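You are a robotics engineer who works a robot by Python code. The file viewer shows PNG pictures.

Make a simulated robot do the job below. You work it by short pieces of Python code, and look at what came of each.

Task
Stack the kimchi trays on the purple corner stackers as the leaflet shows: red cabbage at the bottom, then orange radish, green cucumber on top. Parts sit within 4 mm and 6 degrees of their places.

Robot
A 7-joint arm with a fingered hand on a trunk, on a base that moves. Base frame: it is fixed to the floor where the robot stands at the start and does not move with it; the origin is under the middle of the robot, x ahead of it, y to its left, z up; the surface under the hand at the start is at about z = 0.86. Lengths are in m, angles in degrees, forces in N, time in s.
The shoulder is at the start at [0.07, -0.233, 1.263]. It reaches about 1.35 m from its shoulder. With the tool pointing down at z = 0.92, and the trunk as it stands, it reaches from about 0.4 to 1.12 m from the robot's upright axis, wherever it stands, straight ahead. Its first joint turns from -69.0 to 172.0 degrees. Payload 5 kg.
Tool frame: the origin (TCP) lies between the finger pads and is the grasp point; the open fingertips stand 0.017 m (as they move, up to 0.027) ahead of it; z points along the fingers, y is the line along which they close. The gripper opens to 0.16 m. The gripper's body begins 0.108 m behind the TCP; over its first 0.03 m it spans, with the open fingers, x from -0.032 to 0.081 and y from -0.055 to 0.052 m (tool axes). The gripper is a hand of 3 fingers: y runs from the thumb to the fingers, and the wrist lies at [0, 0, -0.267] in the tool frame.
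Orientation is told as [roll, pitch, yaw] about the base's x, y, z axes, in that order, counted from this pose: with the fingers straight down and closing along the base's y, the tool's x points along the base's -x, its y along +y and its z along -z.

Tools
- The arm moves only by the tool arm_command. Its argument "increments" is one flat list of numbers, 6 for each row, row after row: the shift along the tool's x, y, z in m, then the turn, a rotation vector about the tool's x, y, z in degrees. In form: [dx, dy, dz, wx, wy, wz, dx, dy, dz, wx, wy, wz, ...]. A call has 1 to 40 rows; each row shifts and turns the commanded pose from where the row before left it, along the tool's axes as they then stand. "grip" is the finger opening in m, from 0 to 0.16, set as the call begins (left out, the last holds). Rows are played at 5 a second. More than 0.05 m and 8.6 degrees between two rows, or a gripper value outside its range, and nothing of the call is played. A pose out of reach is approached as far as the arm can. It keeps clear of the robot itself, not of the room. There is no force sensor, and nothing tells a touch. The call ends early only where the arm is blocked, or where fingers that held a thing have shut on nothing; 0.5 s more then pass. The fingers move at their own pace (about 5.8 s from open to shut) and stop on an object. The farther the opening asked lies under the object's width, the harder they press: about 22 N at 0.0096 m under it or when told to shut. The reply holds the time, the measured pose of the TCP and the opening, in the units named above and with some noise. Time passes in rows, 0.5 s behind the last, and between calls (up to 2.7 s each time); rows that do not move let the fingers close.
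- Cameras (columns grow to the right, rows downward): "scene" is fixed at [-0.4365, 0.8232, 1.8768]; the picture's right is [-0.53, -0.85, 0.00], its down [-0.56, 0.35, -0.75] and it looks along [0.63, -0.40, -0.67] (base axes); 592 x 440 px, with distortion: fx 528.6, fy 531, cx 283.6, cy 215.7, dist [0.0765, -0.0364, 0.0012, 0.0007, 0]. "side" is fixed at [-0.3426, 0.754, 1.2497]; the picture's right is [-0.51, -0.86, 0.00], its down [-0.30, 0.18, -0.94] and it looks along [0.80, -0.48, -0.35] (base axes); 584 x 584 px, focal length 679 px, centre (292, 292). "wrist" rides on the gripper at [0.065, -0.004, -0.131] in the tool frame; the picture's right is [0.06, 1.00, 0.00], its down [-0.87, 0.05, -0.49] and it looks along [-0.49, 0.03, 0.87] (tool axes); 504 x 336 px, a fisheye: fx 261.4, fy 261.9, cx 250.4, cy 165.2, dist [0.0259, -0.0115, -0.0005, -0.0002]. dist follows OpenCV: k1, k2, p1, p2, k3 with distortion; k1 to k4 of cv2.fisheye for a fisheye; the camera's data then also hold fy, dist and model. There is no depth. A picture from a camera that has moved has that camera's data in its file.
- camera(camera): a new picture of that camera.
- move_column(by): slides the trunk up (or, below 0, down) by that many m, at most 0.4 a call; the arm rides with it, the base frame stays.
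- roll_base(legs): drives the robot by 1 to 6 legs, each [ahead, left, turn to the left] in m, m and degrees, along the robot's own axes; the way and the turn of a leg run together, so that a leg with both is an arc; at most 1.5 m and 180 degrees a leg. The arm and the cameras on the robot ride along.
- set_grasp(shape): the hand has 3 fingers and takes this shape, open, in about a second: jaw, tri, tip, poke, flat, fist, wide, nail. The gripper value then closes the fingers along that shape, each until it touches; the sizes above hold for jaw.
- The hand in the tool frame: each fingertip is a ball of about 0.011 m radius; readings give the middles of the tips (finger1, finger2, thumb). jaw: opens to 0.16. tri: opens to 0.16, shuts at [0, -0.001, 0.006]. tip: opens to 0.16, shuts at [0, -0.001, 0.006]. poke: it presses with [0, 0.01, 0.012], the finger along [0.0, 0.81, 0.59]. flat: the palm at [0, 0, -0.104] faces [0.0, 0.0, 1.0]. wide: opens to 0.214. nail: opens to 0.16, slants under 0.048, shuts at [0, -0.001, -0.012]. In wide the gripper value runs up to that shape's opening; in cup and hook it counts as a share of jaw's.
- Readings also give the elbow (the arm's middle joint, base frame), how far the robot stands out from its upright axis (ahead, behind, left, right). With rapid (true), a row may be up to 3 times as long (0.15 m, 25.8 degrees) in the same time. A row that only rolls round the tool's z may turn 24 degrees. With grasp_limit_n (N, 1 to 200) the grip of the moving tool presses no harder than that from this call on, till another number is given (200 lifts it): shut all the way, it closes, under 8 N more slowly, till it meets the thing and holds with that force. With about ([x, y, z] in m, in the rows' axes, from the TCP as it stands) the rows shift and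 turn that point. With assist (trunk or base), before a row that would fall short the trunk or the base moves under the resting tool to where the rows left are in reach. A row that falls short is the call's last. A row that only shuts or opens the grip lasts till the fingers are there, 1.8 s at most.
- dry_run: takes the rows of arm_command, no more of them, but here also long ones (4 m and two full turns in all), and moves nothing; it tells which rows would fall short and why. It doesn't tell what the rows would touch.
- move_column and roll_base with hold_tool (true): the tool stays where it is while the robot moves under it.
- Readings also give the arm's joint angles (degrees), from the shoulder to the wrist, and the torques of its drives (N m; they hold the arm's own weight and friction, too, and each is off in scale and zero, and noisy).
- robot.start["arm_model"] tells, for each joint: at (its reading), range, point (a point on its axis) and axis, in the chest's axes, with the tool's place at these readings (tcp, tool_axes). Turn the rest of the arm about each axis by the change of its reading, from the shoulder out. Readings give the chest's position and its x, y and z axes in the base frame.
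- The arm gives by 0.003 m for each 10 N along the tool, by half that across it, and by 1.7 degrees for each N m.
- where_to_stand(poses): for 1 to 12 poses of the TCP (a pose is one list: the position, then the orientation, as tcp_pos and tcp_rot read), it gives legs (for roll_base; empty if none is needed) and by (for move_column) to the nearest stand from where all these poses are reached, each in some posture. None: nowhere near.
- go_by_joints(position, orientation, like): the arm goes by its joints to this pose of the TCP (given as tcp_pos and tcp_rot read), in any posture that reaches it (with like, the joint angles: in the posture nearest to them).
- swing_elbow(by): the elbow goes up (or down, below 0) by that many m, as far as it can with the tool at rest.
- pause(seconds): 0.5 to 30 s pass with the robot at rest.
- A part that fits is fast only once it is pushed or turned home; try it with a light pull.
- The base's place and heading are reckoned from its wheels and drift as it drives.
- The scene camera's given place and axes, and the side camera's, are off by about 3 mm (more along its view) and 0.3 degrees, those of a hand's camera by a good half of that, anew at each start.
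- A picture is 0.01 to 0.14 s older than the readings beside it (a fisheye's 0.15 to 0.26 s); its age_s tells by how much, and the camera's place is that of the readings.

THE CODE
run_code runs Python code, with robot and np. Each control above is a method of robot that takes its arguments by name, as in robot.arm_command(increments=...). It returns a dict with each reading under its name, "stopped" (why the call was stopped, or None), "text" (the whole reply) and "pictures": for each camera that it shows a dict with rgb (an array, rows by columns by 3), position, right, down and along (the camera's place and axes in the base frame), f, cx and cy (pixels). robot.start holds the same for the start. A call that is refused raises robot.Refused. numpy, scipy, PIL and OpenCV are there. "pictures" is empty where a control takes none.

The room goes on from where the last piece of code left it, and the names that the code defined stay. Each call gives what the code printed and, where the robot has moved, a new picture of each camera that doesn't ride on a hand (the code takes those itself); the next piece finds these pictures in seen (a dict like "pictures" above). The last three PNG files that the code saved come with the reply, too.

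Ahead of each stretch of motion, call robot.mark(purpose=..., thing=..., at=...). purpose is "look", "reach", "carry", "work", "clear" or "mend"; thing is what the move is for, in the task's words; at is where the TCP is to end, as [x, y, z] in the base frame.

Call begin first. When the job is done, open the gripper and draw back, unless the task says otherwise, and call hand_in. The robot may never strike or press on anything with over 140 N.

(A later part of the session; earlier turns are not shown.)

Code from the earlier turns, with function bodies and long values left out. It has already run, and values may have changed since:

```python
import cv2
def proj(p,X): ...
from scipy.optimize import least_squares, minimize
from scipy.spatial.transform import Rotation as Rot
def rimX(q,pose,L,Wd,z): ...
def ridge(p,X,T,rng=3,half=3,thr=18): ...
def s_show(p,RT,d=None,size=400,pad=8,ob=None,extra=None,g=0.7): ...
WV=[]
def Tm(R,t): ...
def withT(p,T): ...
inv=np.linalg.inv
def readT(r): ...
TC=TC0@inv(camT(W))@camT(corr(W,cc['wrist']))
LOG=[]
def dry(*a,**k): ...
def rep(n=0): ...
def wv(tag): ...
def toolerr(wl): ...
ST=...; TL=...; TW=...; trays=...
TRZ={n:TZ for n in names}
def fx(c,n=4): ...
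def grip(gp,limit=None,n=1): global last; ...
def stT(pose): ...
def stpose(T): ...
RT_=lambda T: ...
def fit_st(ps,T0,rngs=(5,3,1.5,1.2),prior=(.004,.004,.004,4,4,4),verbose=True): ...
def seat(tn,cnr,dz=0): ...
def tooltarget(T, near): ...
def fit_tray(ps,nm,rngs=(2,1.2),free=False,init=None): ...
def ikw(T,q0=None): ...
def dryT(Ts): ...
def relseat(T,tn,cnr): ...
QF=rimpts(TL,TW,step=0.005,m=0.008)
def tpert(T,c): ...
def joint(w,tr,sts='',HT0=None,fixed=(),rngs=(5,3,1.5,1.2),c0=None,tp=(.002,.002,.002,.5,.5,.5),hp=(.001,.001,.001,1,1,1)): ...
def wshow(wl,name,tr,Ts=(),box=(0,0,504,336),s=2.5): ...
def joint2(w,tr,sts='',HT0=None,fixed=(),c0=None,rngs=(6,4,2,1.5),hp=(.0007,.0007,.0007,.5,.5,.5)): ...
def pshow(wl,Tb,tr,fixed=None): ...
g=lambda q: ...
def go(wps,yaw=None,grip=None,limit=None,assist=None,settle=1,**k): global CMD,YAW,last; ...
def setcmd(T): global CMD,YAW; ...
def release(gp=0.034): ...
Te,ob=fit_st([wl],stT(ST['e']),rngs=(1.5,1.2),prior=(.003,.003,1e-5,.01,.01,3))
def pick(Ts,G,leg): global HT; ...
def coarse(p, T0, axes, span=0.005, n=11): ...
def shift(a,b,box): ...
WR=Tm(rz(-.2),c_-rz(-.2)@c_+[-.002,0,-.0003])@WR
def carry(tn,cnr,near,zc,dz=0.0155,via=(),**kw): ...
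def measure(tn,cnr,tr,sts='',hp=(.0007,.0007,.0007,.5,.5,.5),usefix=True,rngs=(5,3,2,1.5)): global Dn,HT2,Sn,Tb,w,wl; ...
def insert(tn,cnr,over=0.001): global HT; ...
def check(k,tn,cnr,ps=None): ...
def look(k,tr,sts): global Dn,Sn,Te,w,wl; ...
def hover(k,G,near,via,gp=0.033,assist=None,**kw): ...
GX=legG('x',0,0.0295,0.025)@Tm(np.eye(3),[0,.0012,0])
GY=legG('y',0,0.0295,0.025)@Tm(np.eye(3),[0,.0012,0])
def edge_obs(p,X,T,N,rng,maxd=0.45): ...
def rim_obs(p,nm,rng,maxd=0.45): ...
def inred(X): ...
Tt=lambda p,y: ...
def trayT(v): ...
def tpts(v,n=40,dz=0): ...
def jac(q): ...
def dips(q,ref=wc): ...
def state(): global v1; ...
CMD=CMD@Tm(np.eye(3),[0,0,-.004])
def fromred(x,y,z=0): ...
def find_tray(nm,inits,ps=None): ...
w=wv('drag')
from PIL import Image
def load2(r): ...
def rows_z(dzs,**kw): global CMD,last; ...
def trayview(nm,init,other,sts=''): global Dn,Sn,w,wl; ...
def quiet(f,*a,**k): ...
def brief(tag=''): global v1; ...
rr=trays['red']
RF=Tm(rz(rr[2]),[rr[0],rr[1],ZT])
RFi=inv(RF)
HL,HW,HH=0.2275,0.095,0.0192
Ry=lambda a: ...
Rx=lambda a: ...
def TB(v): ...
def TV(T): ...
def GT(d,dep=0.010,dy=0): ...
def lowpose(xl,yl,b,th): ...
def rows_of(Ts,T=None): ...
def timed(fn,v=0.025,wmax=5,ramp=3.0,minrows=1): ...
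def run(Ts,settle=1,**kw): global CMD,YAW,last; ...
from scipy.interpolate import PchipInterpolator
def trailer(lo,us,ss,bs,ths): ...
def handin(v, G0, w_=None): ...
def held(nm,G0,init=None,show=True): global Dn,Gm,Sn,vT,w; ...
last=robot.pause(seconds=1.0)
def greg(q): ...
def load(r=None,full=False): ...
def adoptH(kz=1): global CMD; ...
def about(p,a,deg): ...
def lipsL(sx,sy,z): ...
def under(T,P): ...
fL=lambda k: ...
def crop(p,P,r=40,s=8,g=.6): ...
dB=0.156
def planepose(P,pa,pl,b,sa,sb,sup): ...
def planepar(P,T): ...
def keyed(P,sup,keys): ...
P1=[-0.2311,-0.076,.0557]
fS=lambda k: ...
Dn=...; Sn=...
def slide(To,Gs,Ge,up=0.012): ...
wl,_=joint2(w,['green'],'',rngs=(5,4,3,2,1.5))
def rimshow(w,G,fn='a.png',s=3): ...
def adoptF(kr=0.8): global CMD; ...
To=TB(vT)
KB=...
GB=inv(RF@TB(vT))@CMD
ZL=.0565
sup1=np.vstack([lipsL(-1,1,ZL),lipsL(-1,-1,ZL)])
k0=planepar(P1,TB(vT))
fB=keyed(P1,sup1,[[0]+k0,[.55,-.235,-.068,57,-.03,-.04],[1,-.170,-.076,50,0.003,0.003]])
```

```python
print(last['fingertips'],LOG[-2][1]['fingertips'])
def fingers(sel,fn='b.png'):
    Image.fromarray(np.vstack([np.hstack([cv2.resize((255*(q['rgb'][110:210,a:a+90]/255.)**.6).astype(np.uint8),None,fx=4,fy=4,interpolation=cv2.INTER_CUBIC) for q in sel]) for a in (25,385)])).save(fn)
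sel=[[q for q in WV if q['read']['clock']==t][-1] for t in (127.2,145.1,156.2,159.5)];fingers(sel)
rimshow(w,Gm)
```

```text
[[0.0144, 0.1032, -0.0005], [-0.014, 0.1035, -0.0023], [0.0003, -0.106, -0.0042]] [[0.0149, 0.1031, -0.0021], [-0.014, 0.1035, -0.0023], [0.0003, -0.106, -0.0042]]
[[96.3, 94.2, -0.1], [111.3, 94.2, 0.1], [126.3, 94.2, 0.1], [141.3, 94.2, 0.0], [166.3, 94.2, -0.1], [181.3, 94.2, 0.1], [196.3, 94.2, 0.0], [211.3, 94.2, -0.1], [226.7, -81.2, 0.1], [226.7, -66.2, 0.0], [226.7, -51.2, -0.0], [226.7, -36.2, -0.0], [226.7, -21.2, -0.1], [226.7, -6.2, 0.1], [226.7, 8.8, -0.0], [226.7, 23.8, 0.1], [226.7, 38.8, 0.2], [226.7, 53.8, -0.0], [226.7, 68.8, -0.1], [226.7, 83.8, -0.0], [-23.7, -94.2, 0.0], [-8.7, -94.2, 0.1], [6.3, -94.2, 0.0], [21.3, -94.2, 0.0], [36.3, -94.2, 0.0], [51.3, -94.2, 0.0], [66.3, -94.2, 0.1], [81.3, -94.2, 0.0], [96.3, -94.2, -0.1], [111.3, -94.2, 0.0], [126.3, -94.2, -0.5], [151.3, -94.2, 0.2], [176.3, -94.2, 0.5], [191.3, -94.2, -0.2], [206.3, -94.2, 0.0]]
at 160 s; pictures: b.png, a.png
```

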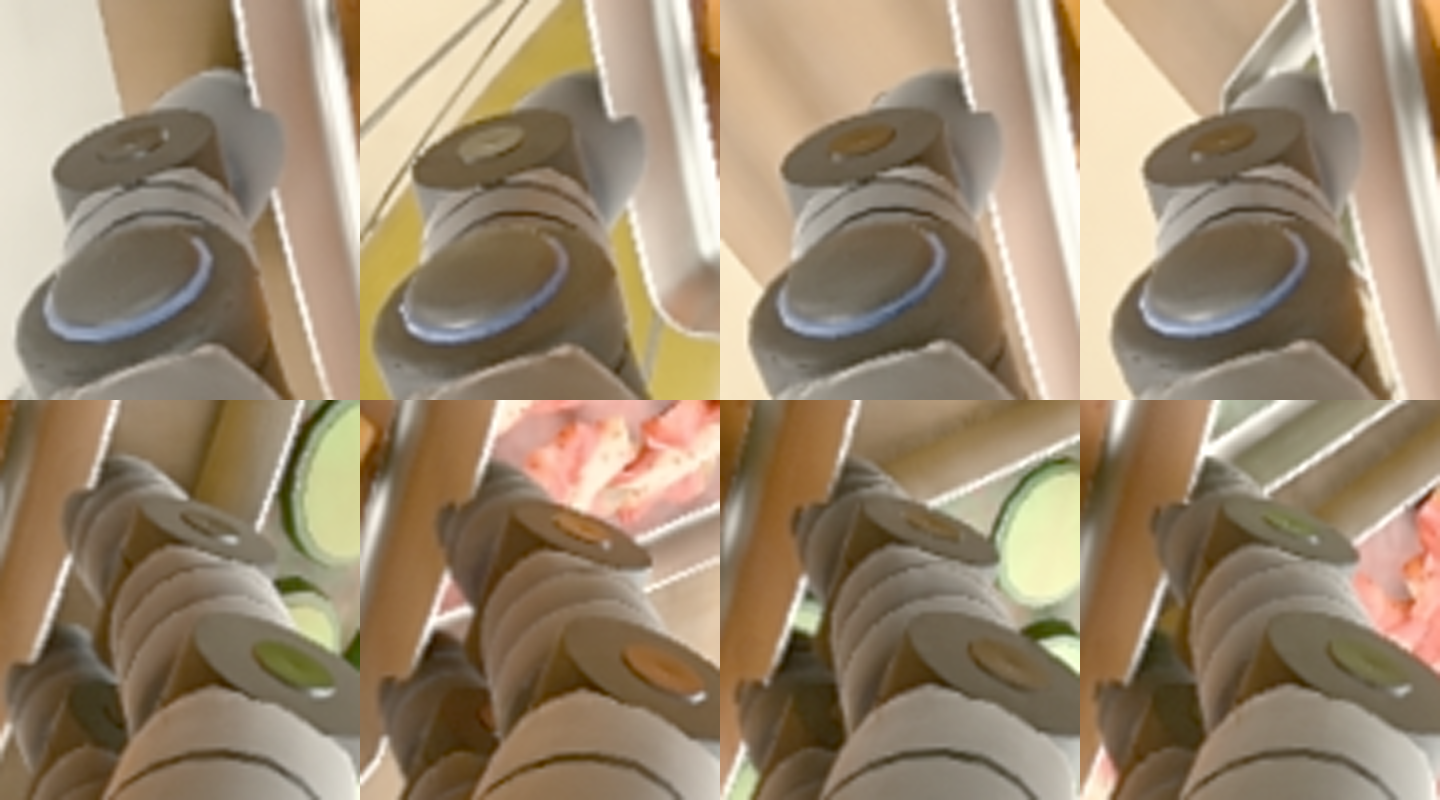

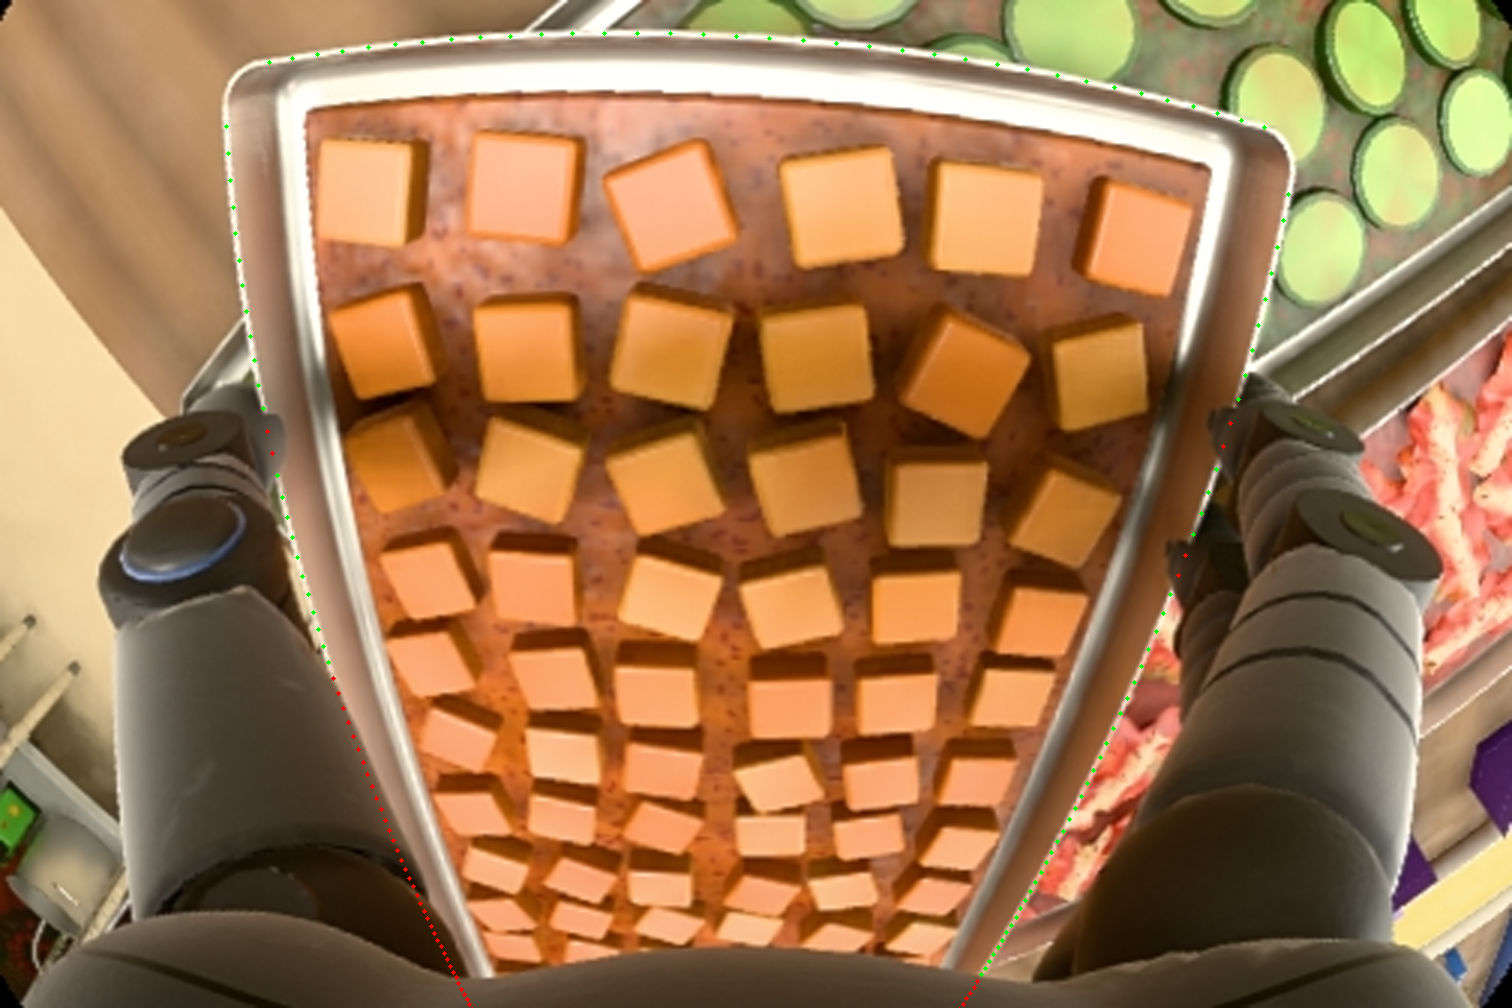

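```python
adoptH();GB=inv(RF@TB(vT))@CMD;k0=planepar(P1,TB(vT))
fB=keyed(P1,sup1,[[0]+k0,[.22,-.174,-.077,40,.015,0],[.65,-.193,-.076,17,.024,-.002],[1,-.2175,-.076,0,.024,-.002]])
run(timed(lambda k:RF@fB(k)@GB,v=0.02,wmax=3),settle=2);held('orange',Gm)
print(np.round(planepar(P1,TB(vT)),4),[under(TB(vT),lipsL(a,b,.0557)) for a,b in((-1,1),(-1,-1),(1,1),(1,-1))],last['fingertips'])
vr=fit_tray([Dn,Sn],'red')
def corners(z,fn='a.png',r=32,s=6):
    Image.fromarray(np.vstack([np.hstack([crop(p,[a*.215,b*.085,z],r,s) for a,b in((-1,1),(-1,-1),(1,1),(1,-1))]) for p in (Dn,Sn)])).save(fn)
corners(.045)
Image.fromarray(w['rgb']).resize((1008,672),Image.LANCZOS).save('b.png')
```

```text
22 rows t 164.1 cmd [0.6212 0.2028 0.9349] 205.05 read-cmd [-1.   0.  -6.5  0.6  1.1 -0.2] gap 0.1853 
  q [108.4, 24.7, -119.0, 82.7, -69.6, 18.2, -112.1] tq [64.13, -1.4, 21.14, -6.34, -0.03, -0.46, 0.82] trunk 0.288
tray orange [ 0.4803  0.1399 25.0693  0.9346 -0.1537 -0.0939] n [83, 85] med 0.09 inl 0.99
hand in tray: x 153.8 y -4.2 depth 7.5 rot [ 2.49 -0.97 -0.06] (105, 0.07) load [ 2.56  0.29  9.06 -0.23  0.3  -0.07]
cog [-0.0147 -0.0008  0.0574] beta 0.37 corners NL,NR,FL,FR [[-242.8, 92.7, 56.8], [-241.6, -97.3, 57.3], [212.2, 95.6, 57.5], [213.4, -94.4, 58.0]]
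tool - cmd [ 0.2  -1.57 -7.44  1.7   1.57 -0.  ]
[-0.2169 -0.0738  0.3687  0.0017 -0.0027] [array([-215.8,   91.7,   -1.1]), array([-216.8,  -51. ,   -1.5]), None, None] [[0.0144, 0.1032, -0.0005], [-0.0154, 0.1027, -0.0014], [0.0003, -0.106, -0.0042]]
tray red [ 0.4925  0.1478 24.7658  0.8772 -0.     -0.    ] n [49, 44] med 0.14 inl 0.79
at 164 s; pictures: scene, side, a.png, b.png
```

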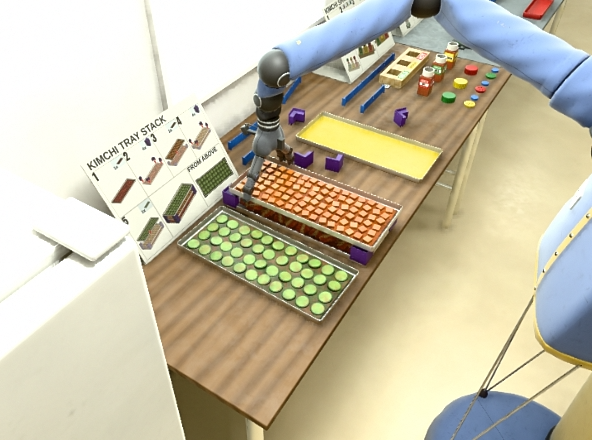

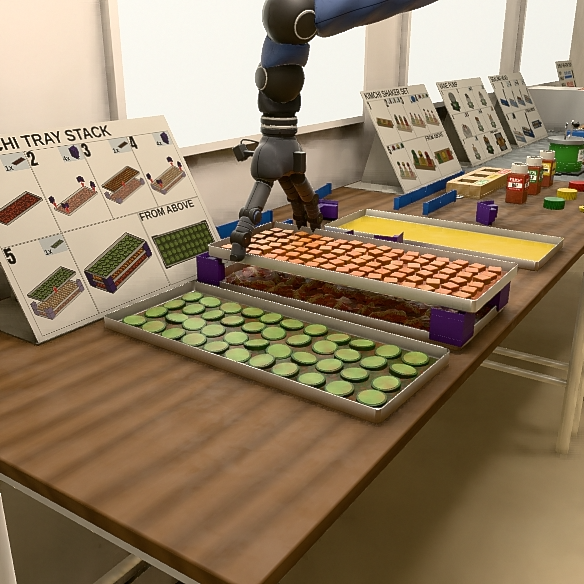

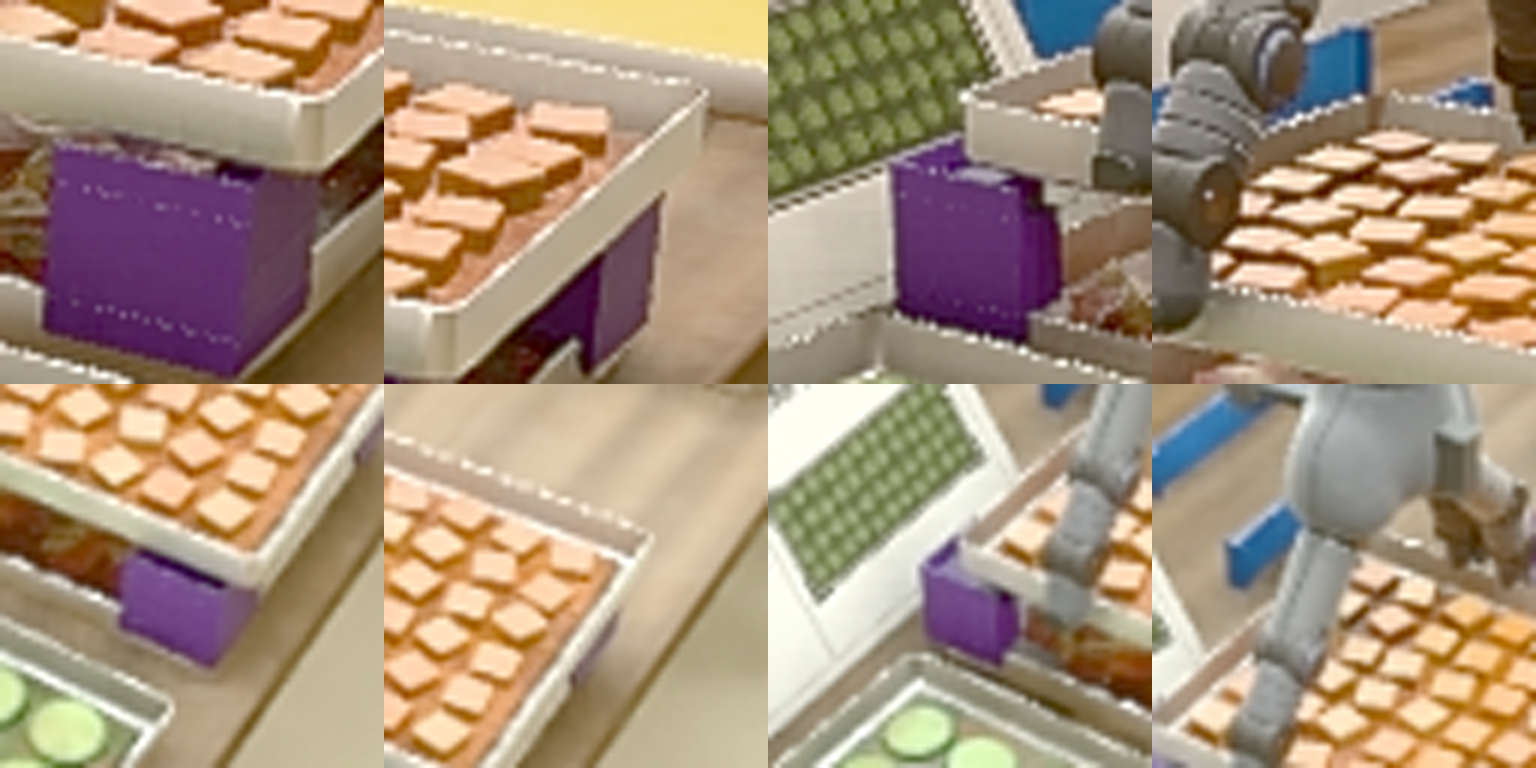

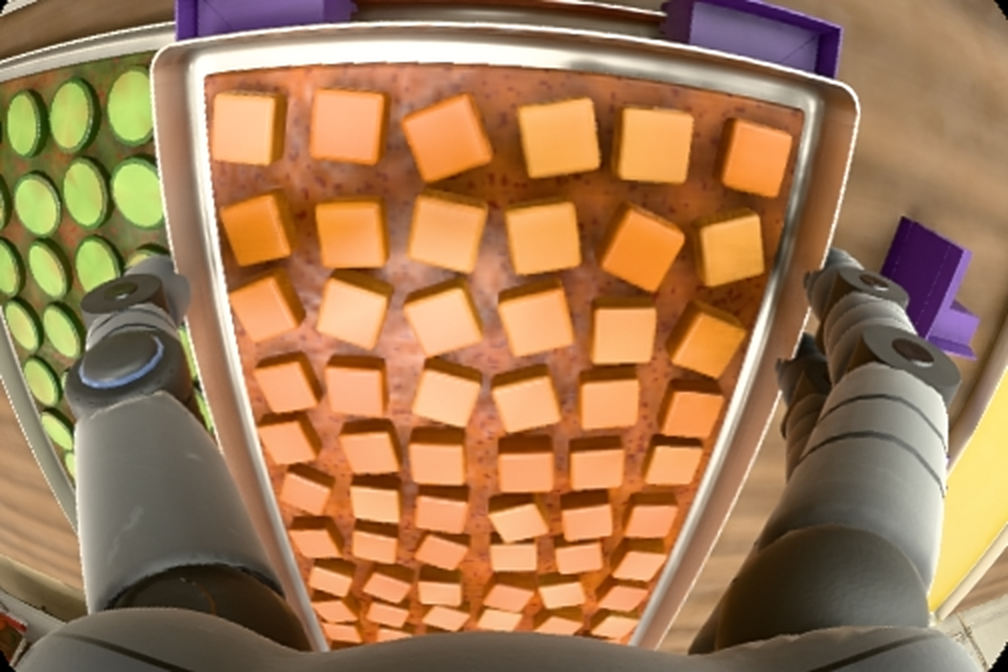

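```python
def handin(v,G0,w_=None,Rp=None,sr=0.12):
    w_=w_ or w;X,Tn=rimX(QF,[0,0,0],TL,TW,HH);G0=G0.copy()
    if Rp is not None: G0[:3,:3]=Rp
    c=np.zeros(6);pf=lambda c:G0@Tm(Rot.from_rotvec(np.radians(c[3:])).as_matrix(),c[:3])
    for rg in (6,4,3,2,1.5):
        o,n=ridge(withT(w_,pf(c)@TC),X,Tn,rng=rg);ok=~np.isnan(o[:,0])
        s=least_squares(lambda c:np.r_[((proj(withT(w_,pf(c)@TC),X[ok])-o[ok])*n[ok]).sum(1)/.4,c[:3]/.004,np.tile(c[3:]/[.6,1.5,1.5],16)],c,loss='cauchy',f_scale=max(1,rg/1.2),x_scale='jac');c=s.x
    return pf(c),int(ok.sum()),round(float(np.median(abs(s.fun[:ok.sum()]))),2)
def held(nm,G0,init=None,show=True):
    global w,Dn,Sn,vT,Gm
    w=wv('held '+nm);Dn=fx('side');Sn=fx('scene');Rd=WR@readT(last)
    M=CMD.copy();M[2,3]=Rd[2,3]-0.0003
    v=TV(RFi@M@inv(G0)) if init is None else init
    vT=fit_tray([Dn,Sn],nm,free=True,init=v,rngs=(4,3,2,1.2));T=TB(vT)
    Gm,n,med=handin(None,G0,Rp=(inv(RF@T)@Rd)[:3,:3])
    print('hand in tray: x %.1f y %.1f depth %.1f'%(Gm[0,3]*1e3,Gm[1,3]*1e3,(HH-Gm[2,3])*1e3),'rot',np.degrees(Rot.from_matrix(Gm[:3,:3]@GT(0)[:3,:3].T).as_rotvec()).round(2),(n,med),'load',load())
    print('cog',T[:3,3].round(4),'beta',round(vT[2]-rr[2],2),'corners NL,NR,FL,FR',[(T@[a*HL,b*HW,0,1]*1e3)[:3].round(1).tolist() for a,b in((-1,1),(-1,-1),(1,1),(1,-1))])
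    print('tool - cmd',np.round(np.r_[((RF@T@Gm)[:3,3]-CMD[:3,3])*1e3,np.degrees(Rot.from_matrix((RF@T@Gm)[:3,:3]@CMD[:3,:3].T).as_rotvec())],2))
held('orange',GB,init=vT)
wl=withT(w,RF@TB(vT)@Gm@TC);ims=[]
for k,cn_,ps in (('b','NL',[Dn,Sn]),('d','NR',[Dn]),('e','FL',[Dn,Sn]),('h','FR',[wl])):
    Tf,ob=fit_st(ps,seat('red',cn_),rngs=(2.5,1.5,1.2),prior=(.002,.002,.002,3,3,3));relseat(Tf,'red',cn_)
    print('  lip corner',(RFi@Tf@[0,0,.045,1]*1e3)[:3].round(1));ims.append(s_show(ps[0],RT_(Tf),size=400,ob=ob[0]))
Image.fromarray(np.hstack(ims)).save('a.png')
```

```text
tray orange [ 0.4804  0.1399 25.0678  0.9346 -0.1553 -0.0954] n [83, 85] med 0.09 inl 0.99
hand in tray: x 153.8 y -2.9 depth 7.3 rot [ 1.3  -0.92 -0.11] (105, 0.24) load [ 2.56  0.29  9.06 -0.23  0.3  -0.07]
cog [-0.0147 -0.0008  0.0574] beta 0.37 corners NL,NR,FL,FR [[-242.8, 92.7, 56.8], [-241.6, -97.3, 57.3], [212.2, 95.6, 57.5], [213.4, -94.4, 58.1]]
tool - cmd [-0.36 -0.4  -7.26  0.61  1.11 -0.07]
fit n [69, 21] med 0.11 d [ 0.81  0.61  0.13 -0.22 -0.34  0.11] sd [0.83 0.36 0.45 0.51 0.59 0.5 ]
slot err mm: corner [1.  0.5 0.1] x-end [1.  0.5 0.3] y-end [ 0.9  0.5 -0. ] yaw,tilt [ 0.1 -0.2 -0.3]
  lip corner [-231.1   98.4   55.8]
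fit n [12] med 0.07 d [ 0.61  0.17 -0.14 -0.22 -0.97 -1.31] sd [0.81 1.86 0.89 2.16 1.85 1.12]
slot err mm: corner [ 0.9  0.3 -0.3] x-end [ 0.9 -0.6  0.4] y-end [ 1.8  0.3 -0.4] yaw,tilt [-1.3 -0.2 -1. ]
  lip corner [-231.7  -98.6   55.3]
fit n [42, 17] med 0.17 d [-0.16  0.8   0.27 -0.56  0.43  0.05] sd [0.84 0.95 0.56 1.21 0.85 1.03]
slot err mm: corner [-0.4  0.5  0.5] x-end [-0.4  0.5  0.2] y-end [-0.4  0.5  0.1] yaw,tilt [ 0.1 -0.6  0.4]
  lip corner [231.7  98.2  56.2]
fit n [53] med 0.1 d [ 3.72  0.25  5.43  0.76 -2.96  0.45] sd [1.08 0.32 1.82 1.   1.6  0.43]
slot err mm: corner [5.4 0.6 4.8] x-end [5.3 0.9 6.8] y-end [5.1 0.6 5.3] yaw,tilt [ 0.5  0.8 -3. ]
  lip corner [231.8 -96.1  60.1]
at 164 s; pictures: a.png
```

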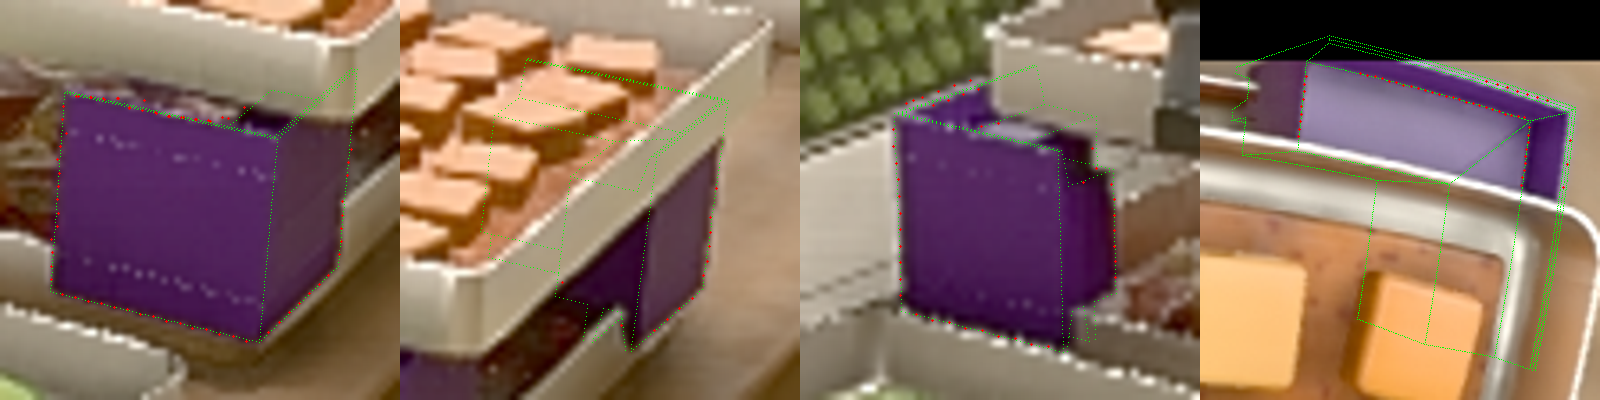

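```python
im=wshow(wl,None,['red','green'],[seat('red','FL'),seat('red','FR')],(60,0,450,70),4)
wl2,_=joint2(w,['green','red'],'eha',c0=toolerr(wl)/[1e3,1e3,1e3,1,1,1]);print(toolerr(wl))
im2=wshow(wl2,None,['red','green'],[seat('red','FL'),seat('red','FR')],(60,0,450,70),4)
Image.fromarray(np.vstack([im,im2])).save('a.png')
Tf,ob=fit_st([wl2],seat('red','FR'),rngs=(4,2.5,1.5,1.2),prior=(.002,.002,.0003,1,1,3));relseat(Tf,'red','FR')
```

```text
joint [(38, 0.1, 1.0), (3, 0.26, 1.0), (16, 0.29, 0.94), (54, 0.2, 0.94), (88, 0.41, 0.9)] 
  tool [-0.43 -1.71 -8.3   0.73  1.01 -0.02] hand [0. 0. 0. 0. 0. 0.]
[-0.3645 -0.3986 -7.2629  0.6067  1.1059 -0.0719]
fit n [54] med 0.09 d [ 1.15  0.27  1.81  0.97 -0.78  0.15] sd [0.35 0.18 0.67 0.98 0.53 0.36]
slot err mm: corner [1.6 0.8 1.5] x-end [1.6 0.8 2. ] y-end [1.5 0.7 2.1] yaw,tilt [ 0.1  1.  -0.8]
at 164 s; pictures: a.png
```

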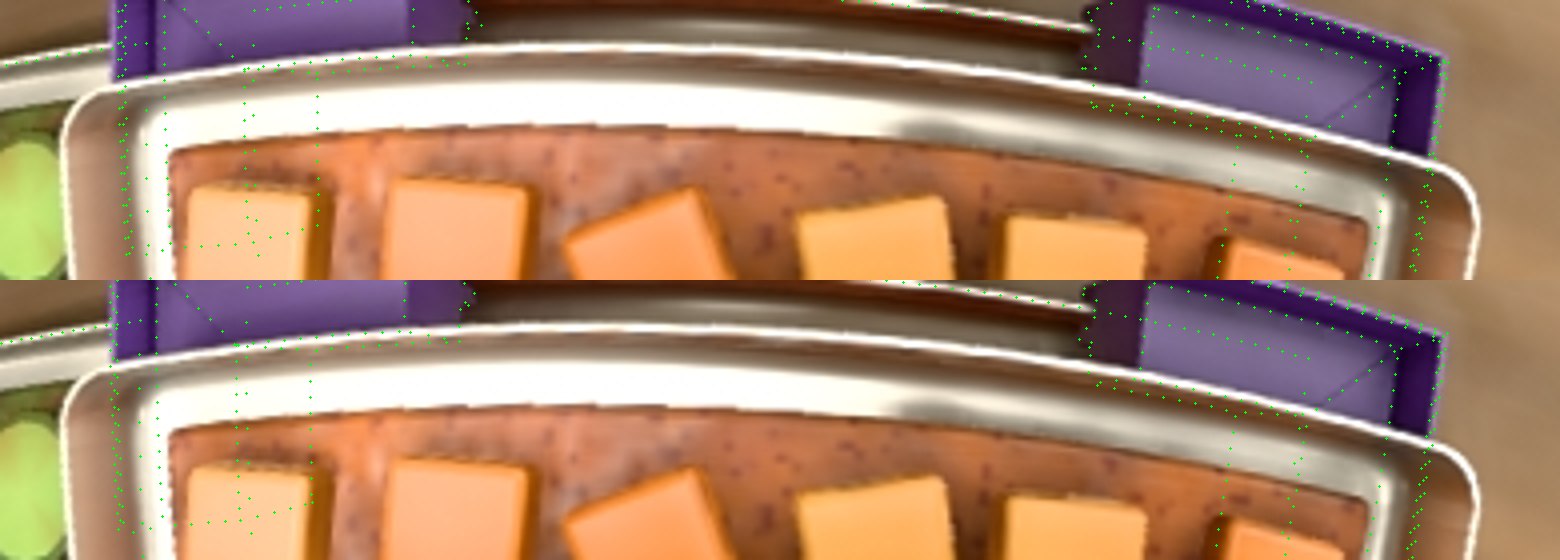

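```python
adoptH();T0_=TB(vT);GB=inv(RF@T0_)@CMD
def home(T0_,dx,dy,db,dz):
    f=PchipInterpolator([0,.2,.4,.6,.8,1],np.array([[0,0,0],[.25,.4,0],[.55,.9,.1],[.82,1,.3],[.97,1,.65],[1,1,1]]))
    def g(k):
        a,b,c=f(k);return Tm(np.eye(3),[dx*a,dy*b,dz*c])@about(T0_@[HL,0,0,1],[0,0,1],db*b)@T0_
    return g
fH=home(T0_,0.0149,-0.0002,-0.38,-0.0115)
run([RF@fH(k)@GB for k in np.linspace(0,1,9)[1:]],settle=2);held('orange',Gm)
corners(.045)
Image.fromarray(w['rgb']).resize((1008,672),Image.LANCZOS).save('b.png')
```

```text
10 rows t 166.3 cmd [0.6343 0.2089 0.9161] 204.67 read-cmd [-1.   1.7  5.4  0.7  1.   0. ] gap 0.1848 
  q [107.6, 23.8, -119.5, 79.8, -69.2, 18.8, -113.8] tq [51.39, -0.86, 14.16, -4.04, 0.06, -0.67, 0.77] trunk 0.288
tray orange [ 0.4938  0.147  24.8846  0.9249 -0.0944 -0.0213] n [86, 86] med 0.11 inl 1.0
hand in tray: x 153.7 y -3.3 depth 3.1 rot [ 1.34 -1.02  0.03] (112, 0.25) load [ 3.33 -0.24 -7.84  0.01  0.16 -0.02]
cog [0.0005 0.0001 0.0477] beta 0.18 corners NL,NR,FL,FR [[-227.3, 94.3, 47.5], [-226.7, -95.7, 47.8], [227.7, 95.8, 47.6], [228.3, -94.2, 47.9]]
tool - cmd [ 0.27 -0.24  5.77  0.71  1.12  0.26]
at 166 s; pictures: scene, side, a.png, b.png
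```

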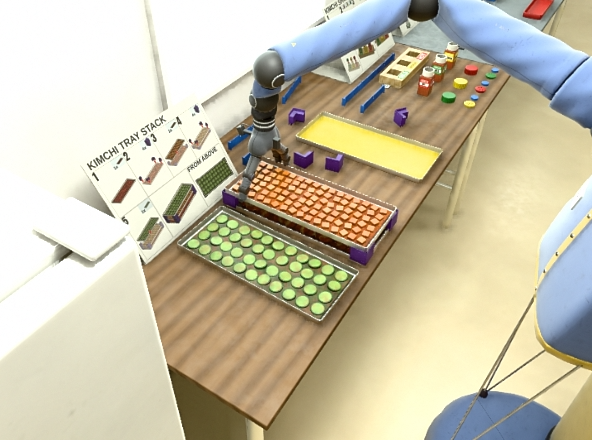

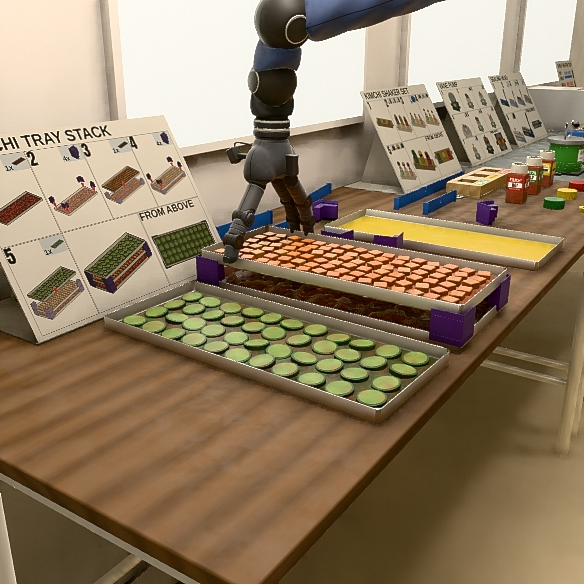

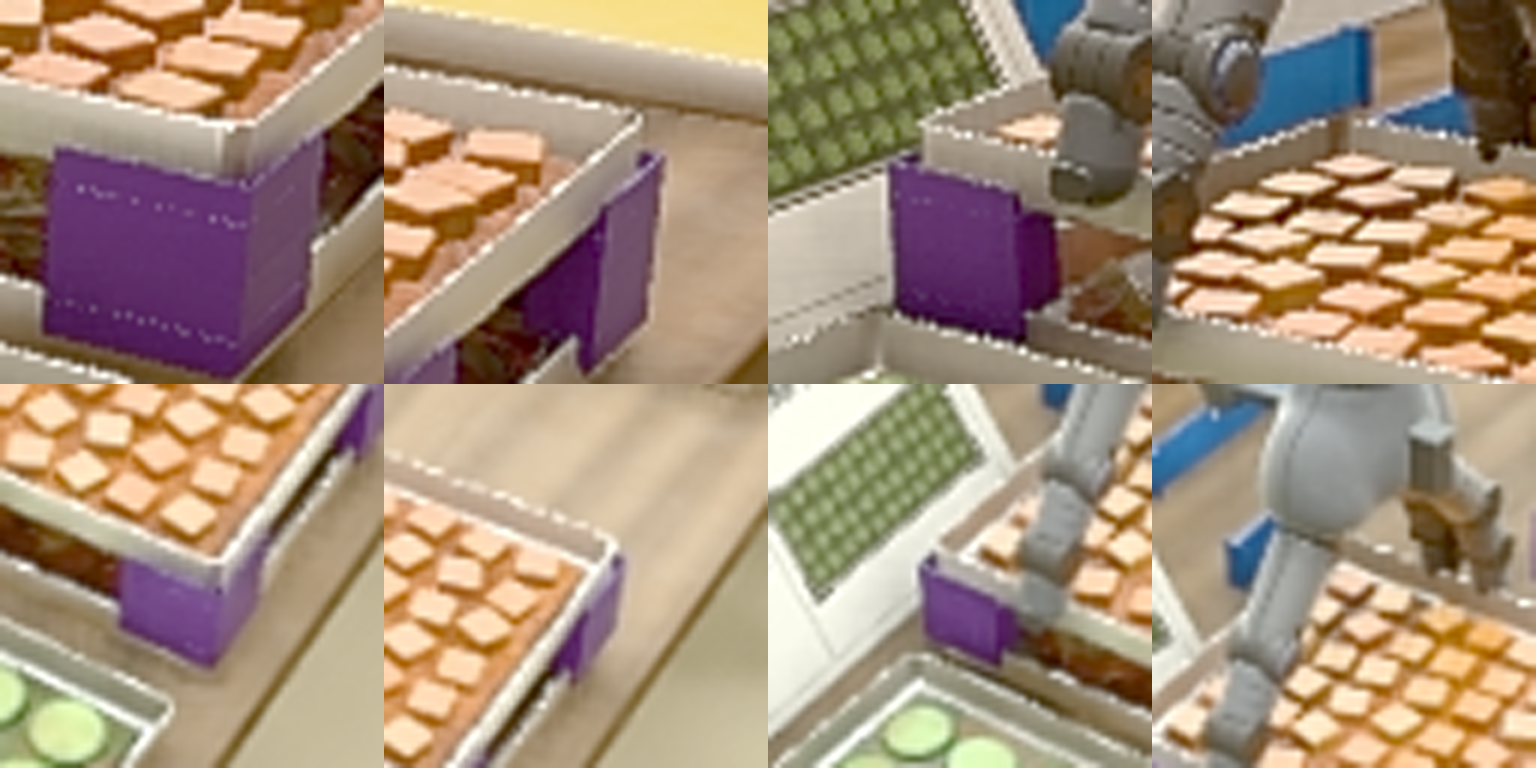

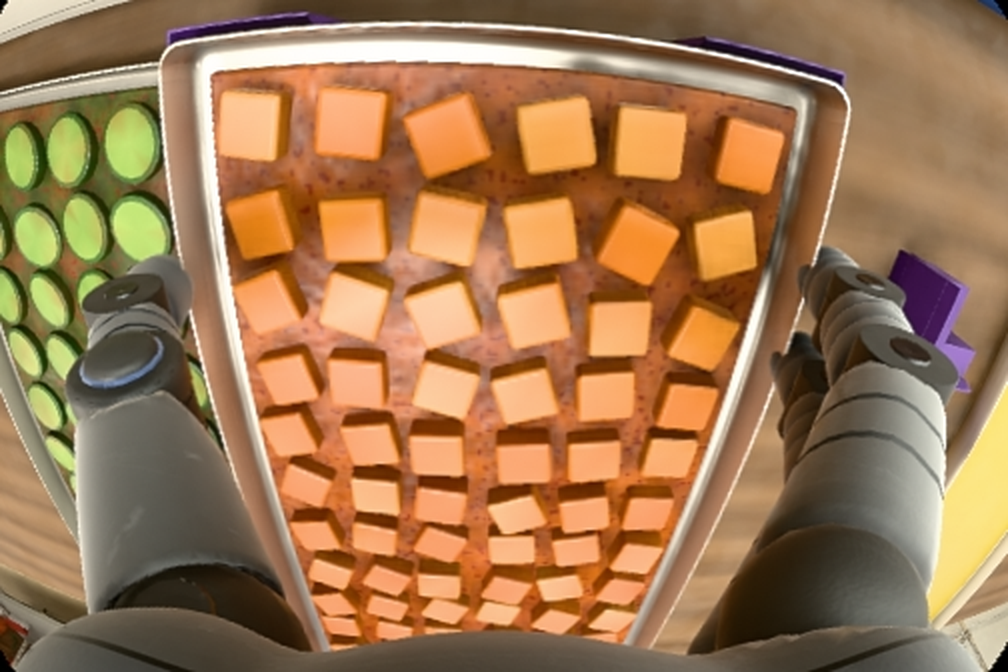

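```python
trays['orange']=vT[:3].copy();TRZ['orange']=0.9246;v1=vT.copy()
print(GX,GY)
for k in 'acfg':
    T=stT(ST[k]);print(k,(RFi@T)[:3,3].round(3),[((RFi@T@[x,y,0,1])[:2]*1e3).round().tolist() for x,y in((0,0),(.046,0),(.046,.018),(.018,.046),(0,.046))])
    for nm,G in(('x',GX),('y',GY)):
        M=RFi@T@G;print('  ',nm,'tcp',(M[:3,3]*1e3).round(),'tips',[((M@[x,y,0,1])[:2]*1e3).round().tolist() for x,y in((.015,.027),(-.015,.027),(0,-.028))])
```

```text
[[ 1.      0.      0.      0.0295]
 [ 0.     -1.      0.      0.0078]
 [ 0.      0.     -1.      0.0305]
 [ 0.      0.      0.      1.    ]] [[ 0.     -1.      0.      0.0078]
 [-1.      0.      0.      0.0295]
 [ 0.      0.     -1.      0.0305]
 [ 0.      0.      0.      1.    ]]
a [ 0.122 -0.186  0.   ] [[122.0, -186.0], [118.0, -232.0], [136.0, -234.0], [167.0, -208.0], [168.0, -190.0]]
   x tcp [ 127. -216.   30.] tips [[99.0, -229.0], [102.0, -199.0], [155.0, -219.0]]
   y tcp [ 151. -197.   30.] tips [[139.0, -168.0], [168.0, -171.0], [149.0, -225.0]]
c [ 0.023 -0.228  0.   ] [[23.0, -228.0], [31.0, -273.0], [48.0, -270.0], [71.0, -238.0], [68.0, -220.0]]
   x tcp [  35. -256.   30.] tips [[11.0, -275.0], [6.0, -245.0], [63.0, -251.0]]
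   y tcp [  53. -230.   30.] tips [[33.0, -206.0], [63.0, -201.0], [58.0, -258.0]]
f [ 0.316 -0.423  0.   ] [[316.0, -423.0], [307.0, -378.0], [289.0, -381.0], [267.0, -414.0], [271.0, -432.0]]
   x tcp [ 303. -396.   30.] tips [[326.0, -376.0], [332.0, -405.0], [275.0, -401.0]]
   y tcp [ 285. -421.   30.] tips [[305.0, -445.0], [276.0, -451.0], [280.0, -394.0]]
g [ 0.003 -0.603  0.   ] [[3.0, -603.0], [-35.0, -578.0], [-45.0, -593.0], [-37.0, -632.0], [-22.0, -642.0]]
   x tcp [ -26. -594.   30.] tips [[-23.0, -563.0], [2.0, -579.0], [-41.0, -617.0]]
   y tcp [ -19. -624.   30.] tips [[11.0, -626.0], [-5.0, -651.0], [-43.0, -608.0]]
at 166 s; pictures: none, as the robot has not moved
```

```python
def topview(p,z,x0=-.3,x1=.5,y0=-.8,y1=.15,s=1100):
    xs=np.linspace(x1,x0,int((x1-x0)*s));ys=np.linspace(y1,y0,int((y1-y0)*s));X,Y=np.meshgrid(xs,ys,indexing='ij')
    P_=(np.c_[X.ravel(),Y.ravel(),np.full(X.size,z),np.ones(X.size)]@RF.T)[:,:3];uv=proj(p,P_).reshape(*X.shape,2).astype(np.float32)
    im=cv2.remap(p['rgb'],uv[...,0],uv[...,1],cv2.INTER_CUBIC)
    for k in 'acfg':
        for G,col in((GX,(0,255,0)),(GY,(0,255,255))):
            M=RFi@stT(ST[k])@G
            for x,y in((.015,.027),(-.015,.027),(0,-.028)):
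                q=M@[x,y,0,1];cv2.circle(im,(int((y1-q[1])*s),int((x1-q[0])*s)),int(.011*s),col,1)
    return im
Image.fromarray(topview(Sn,0.019)).save('a.png')
for k,G,nm in(('f',GY,'y'),('f',GX,'x'),('g',GX,'x'),('g',GY,'y'),('a',GX,'x'),('a',GY,'y'),('c',GX,'x'),('c',GY,'y')):
    T=stT(ST[k])@G;q0=np.array(last['joint angles']);y=tooltarget(T,80)[1];q0[6]=np.clip(-113+(205-y)*1-30,-170,170);print(k,nm,round(y),ikw(T,q0))
T=stT(ST['f'])@GY; p,y,tl=tooltarget(T,205); print(dry([CMD[:3,3]+[0,0,.05],p+[0,0,.052],p],y,tilt=tl))
```

```text
f y 216 (array([ 105.,   34., -141.,   48.,  -64.,   37., -163.]), np.float64(0.003), [[0.55, -0.29, 1.36], [0.89, -0.07, 1.23], [0.94, -0.1, 1.16]])
f x -54 (array([ 100.,   31., -131.,   39.,  -73.,   33.,   99.]), np.float64(0.003), [[0.55, -0.26, 1.32], [0.9, -0.03, 1.24], [0.94, -0.07, 1.16]])
g x -9 (array([ 113.,   78., -119.,   95.,  -83.,    4.,   59.]), np.float64(0.002), [[0.43, -0.69, 1.3], [0.72, -0.39, 1.25], [0.73, -0.39, 1.16]])
g y -99 (array([ 112.,   79., -118.,   91.,  -84.,    4.,  145.]), np.float64(0.003), [[0.43, -0.69, 1.3], [0.74, -0.41, 1.25], [0.75, -0.41, 1.16]])
a x 110 (array([ 109.,   41., -125.,   87.,  -69.,   15.,  -29.]), np.float64(0.001), [[0.54, -0.36, 1.39], [0.68, 0.02, 1.25], [0.71, 0.02, 1.16]])
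a y 20 (array([ 108.,   38., -125.,   83.,  -69.,   17.,   60.]), np.float64(0.001), [[0.55, -0.33, 1.39], [0.69, 0.05, 1.25], [0.72, 0.04, 1.16]])
c x 125 (array([ 112.,   50., -124.,  102.,  -70.,   10.,  -40.]), np.float64(0.001), [[0.53, -0.45, 1.39], [0.62, -0.06, 1.25], [0.64, -0.06, 1.16]])
c y 35 (array([ 111.,   47., -124.,  100.,  -70.,   11.,   51.]), np.float64(0.001), [[0.54, -0.42, 1.39], [0.63, -0.03, 1.25], [0.64, -0.03, 1.16]])
16 rows: every row is in reach
True
at 166 s; pictures: scene, side, a.png
```

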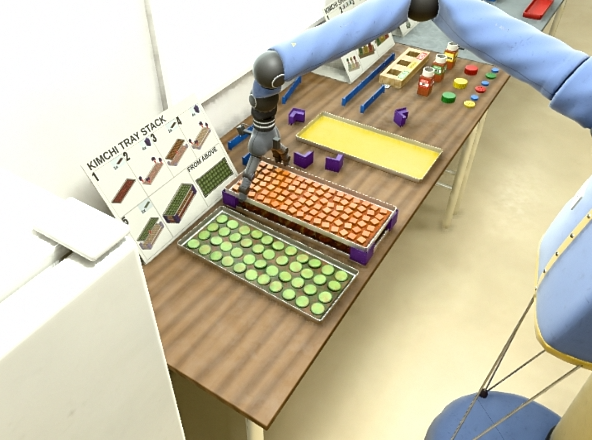

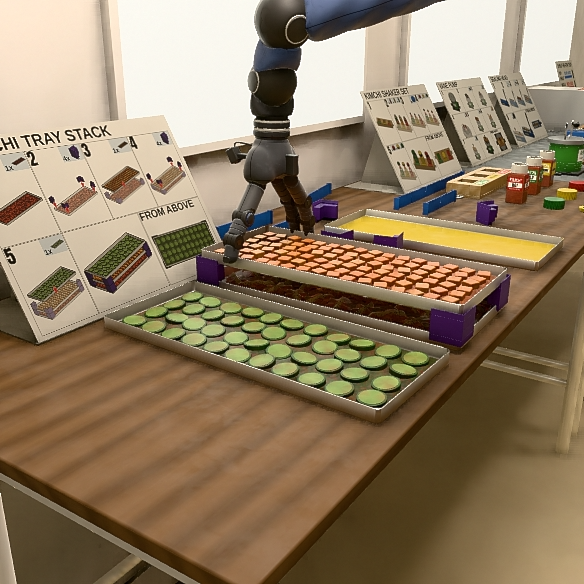

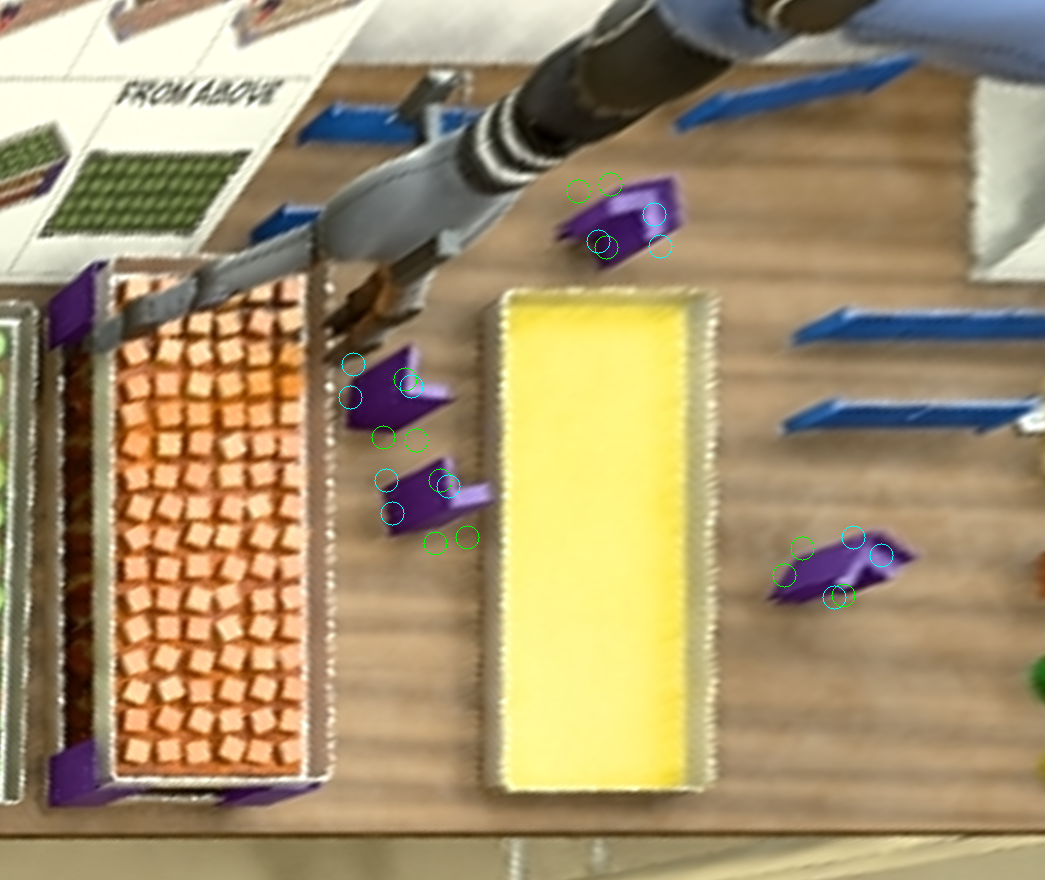

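```python
robot.mark(purpose='clear',thing='orange radish tray',at=(CMD[:3,3]+[0,0,.055]).tolist())
up=lambda dz:Tm(np.eye(3),[0,0,dz])@CMD
run([up(d) for d in (.004,.005,.012,.03,.048,.056)],settle=0,grip=0.2)
last=robot.set_grasp(shape='jaw');rep()
Rd=WR@readT(last);C=Rd.copy();C[:3,3]-=[-0.001,0.002,0.0];print((C[:3,3]-CMD[:3,3])*1e3);setcmd(C)
hover('f',GY,205,[(RF@[.25,-.25,.125,1])[:3]],yr=(.05,.9),blend=0.06,minrows=19)
look('f',[],'f');print(toolerr(wl));print(stpose(Te)-np.r_[ST['f'],0,0])
v1=fit_tray([Dn,Sn],'orange',free=True,init=v1);trays['orange']=v1[:3].copy()
```

```text
6 rows t 168.5 cmd [0.6343 0.2089 0.9721] 204.67 read-cmd [-1.2  0.1  1.   0.3  0.9  0. ] gap 0.1992 
  q [110.7, 23.6, -118.6, 79.7, -72.4, 21.1, -114.4] tq [56.95, -2.34, 17.15, -4.25, -0.36, -0.1, 0.78] trunk 0.288
0 rows t 169.4 cmd [0.6343 0.2089 0.9721] 204.67 read-cmd [-1.2  0.1  1.   0.3  0.9  0. ] gap 0.1599 
  q [110.7, 23.6, -118.6, 79.6, -72.4, 21.1, -114.4] tq [56.67, -1.98, 17.18, -4.08, -0.21, 0.02, 0.76] trunk 0.288
[-0.2392 -1.8675  0.9678]
19 rows: every row is in reach
22 rows t 173.9 cmd [ 0.9287 -0.1167  0.9405] 215.83 read-cmd [-1.   2.4 -0.5  0.2 -0.1 -0.4] gap 0.0327 
  q [109.2, 34.4, -139.2, 50.1, -69.1, 35.8, -164.4] tq [57.35, -8.4, 11.05, -7.91, -0.13, -0.1, 0.82] trunk 0.288
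joint [(146, 0.23, 1.0)] 
  tool [ 1.55  2.86 -1.13 -0.02  0.04  0.05] hand [0. 0. 0. 0. 0. 0.]
fit n [147] med 0.11 d [-0.01  0.01  0.   -0.   -0.   -0.05] sd [0.05 0.05 0.01 0.01 0.01 0.15]
[ 1.5463  2.8599 -1.1311 -0.0176  0.0393  0.0488]
[-0.     -0.      0.     -0.0509  0.0001 -0.0001]
tray orange [ 0.4937  0.1468 24.8327  0.925  -0.0807 -0.0102] n [95, 95] med 0.1 inl 1.0
at 174 s; pictures: scene, side, a.png
```

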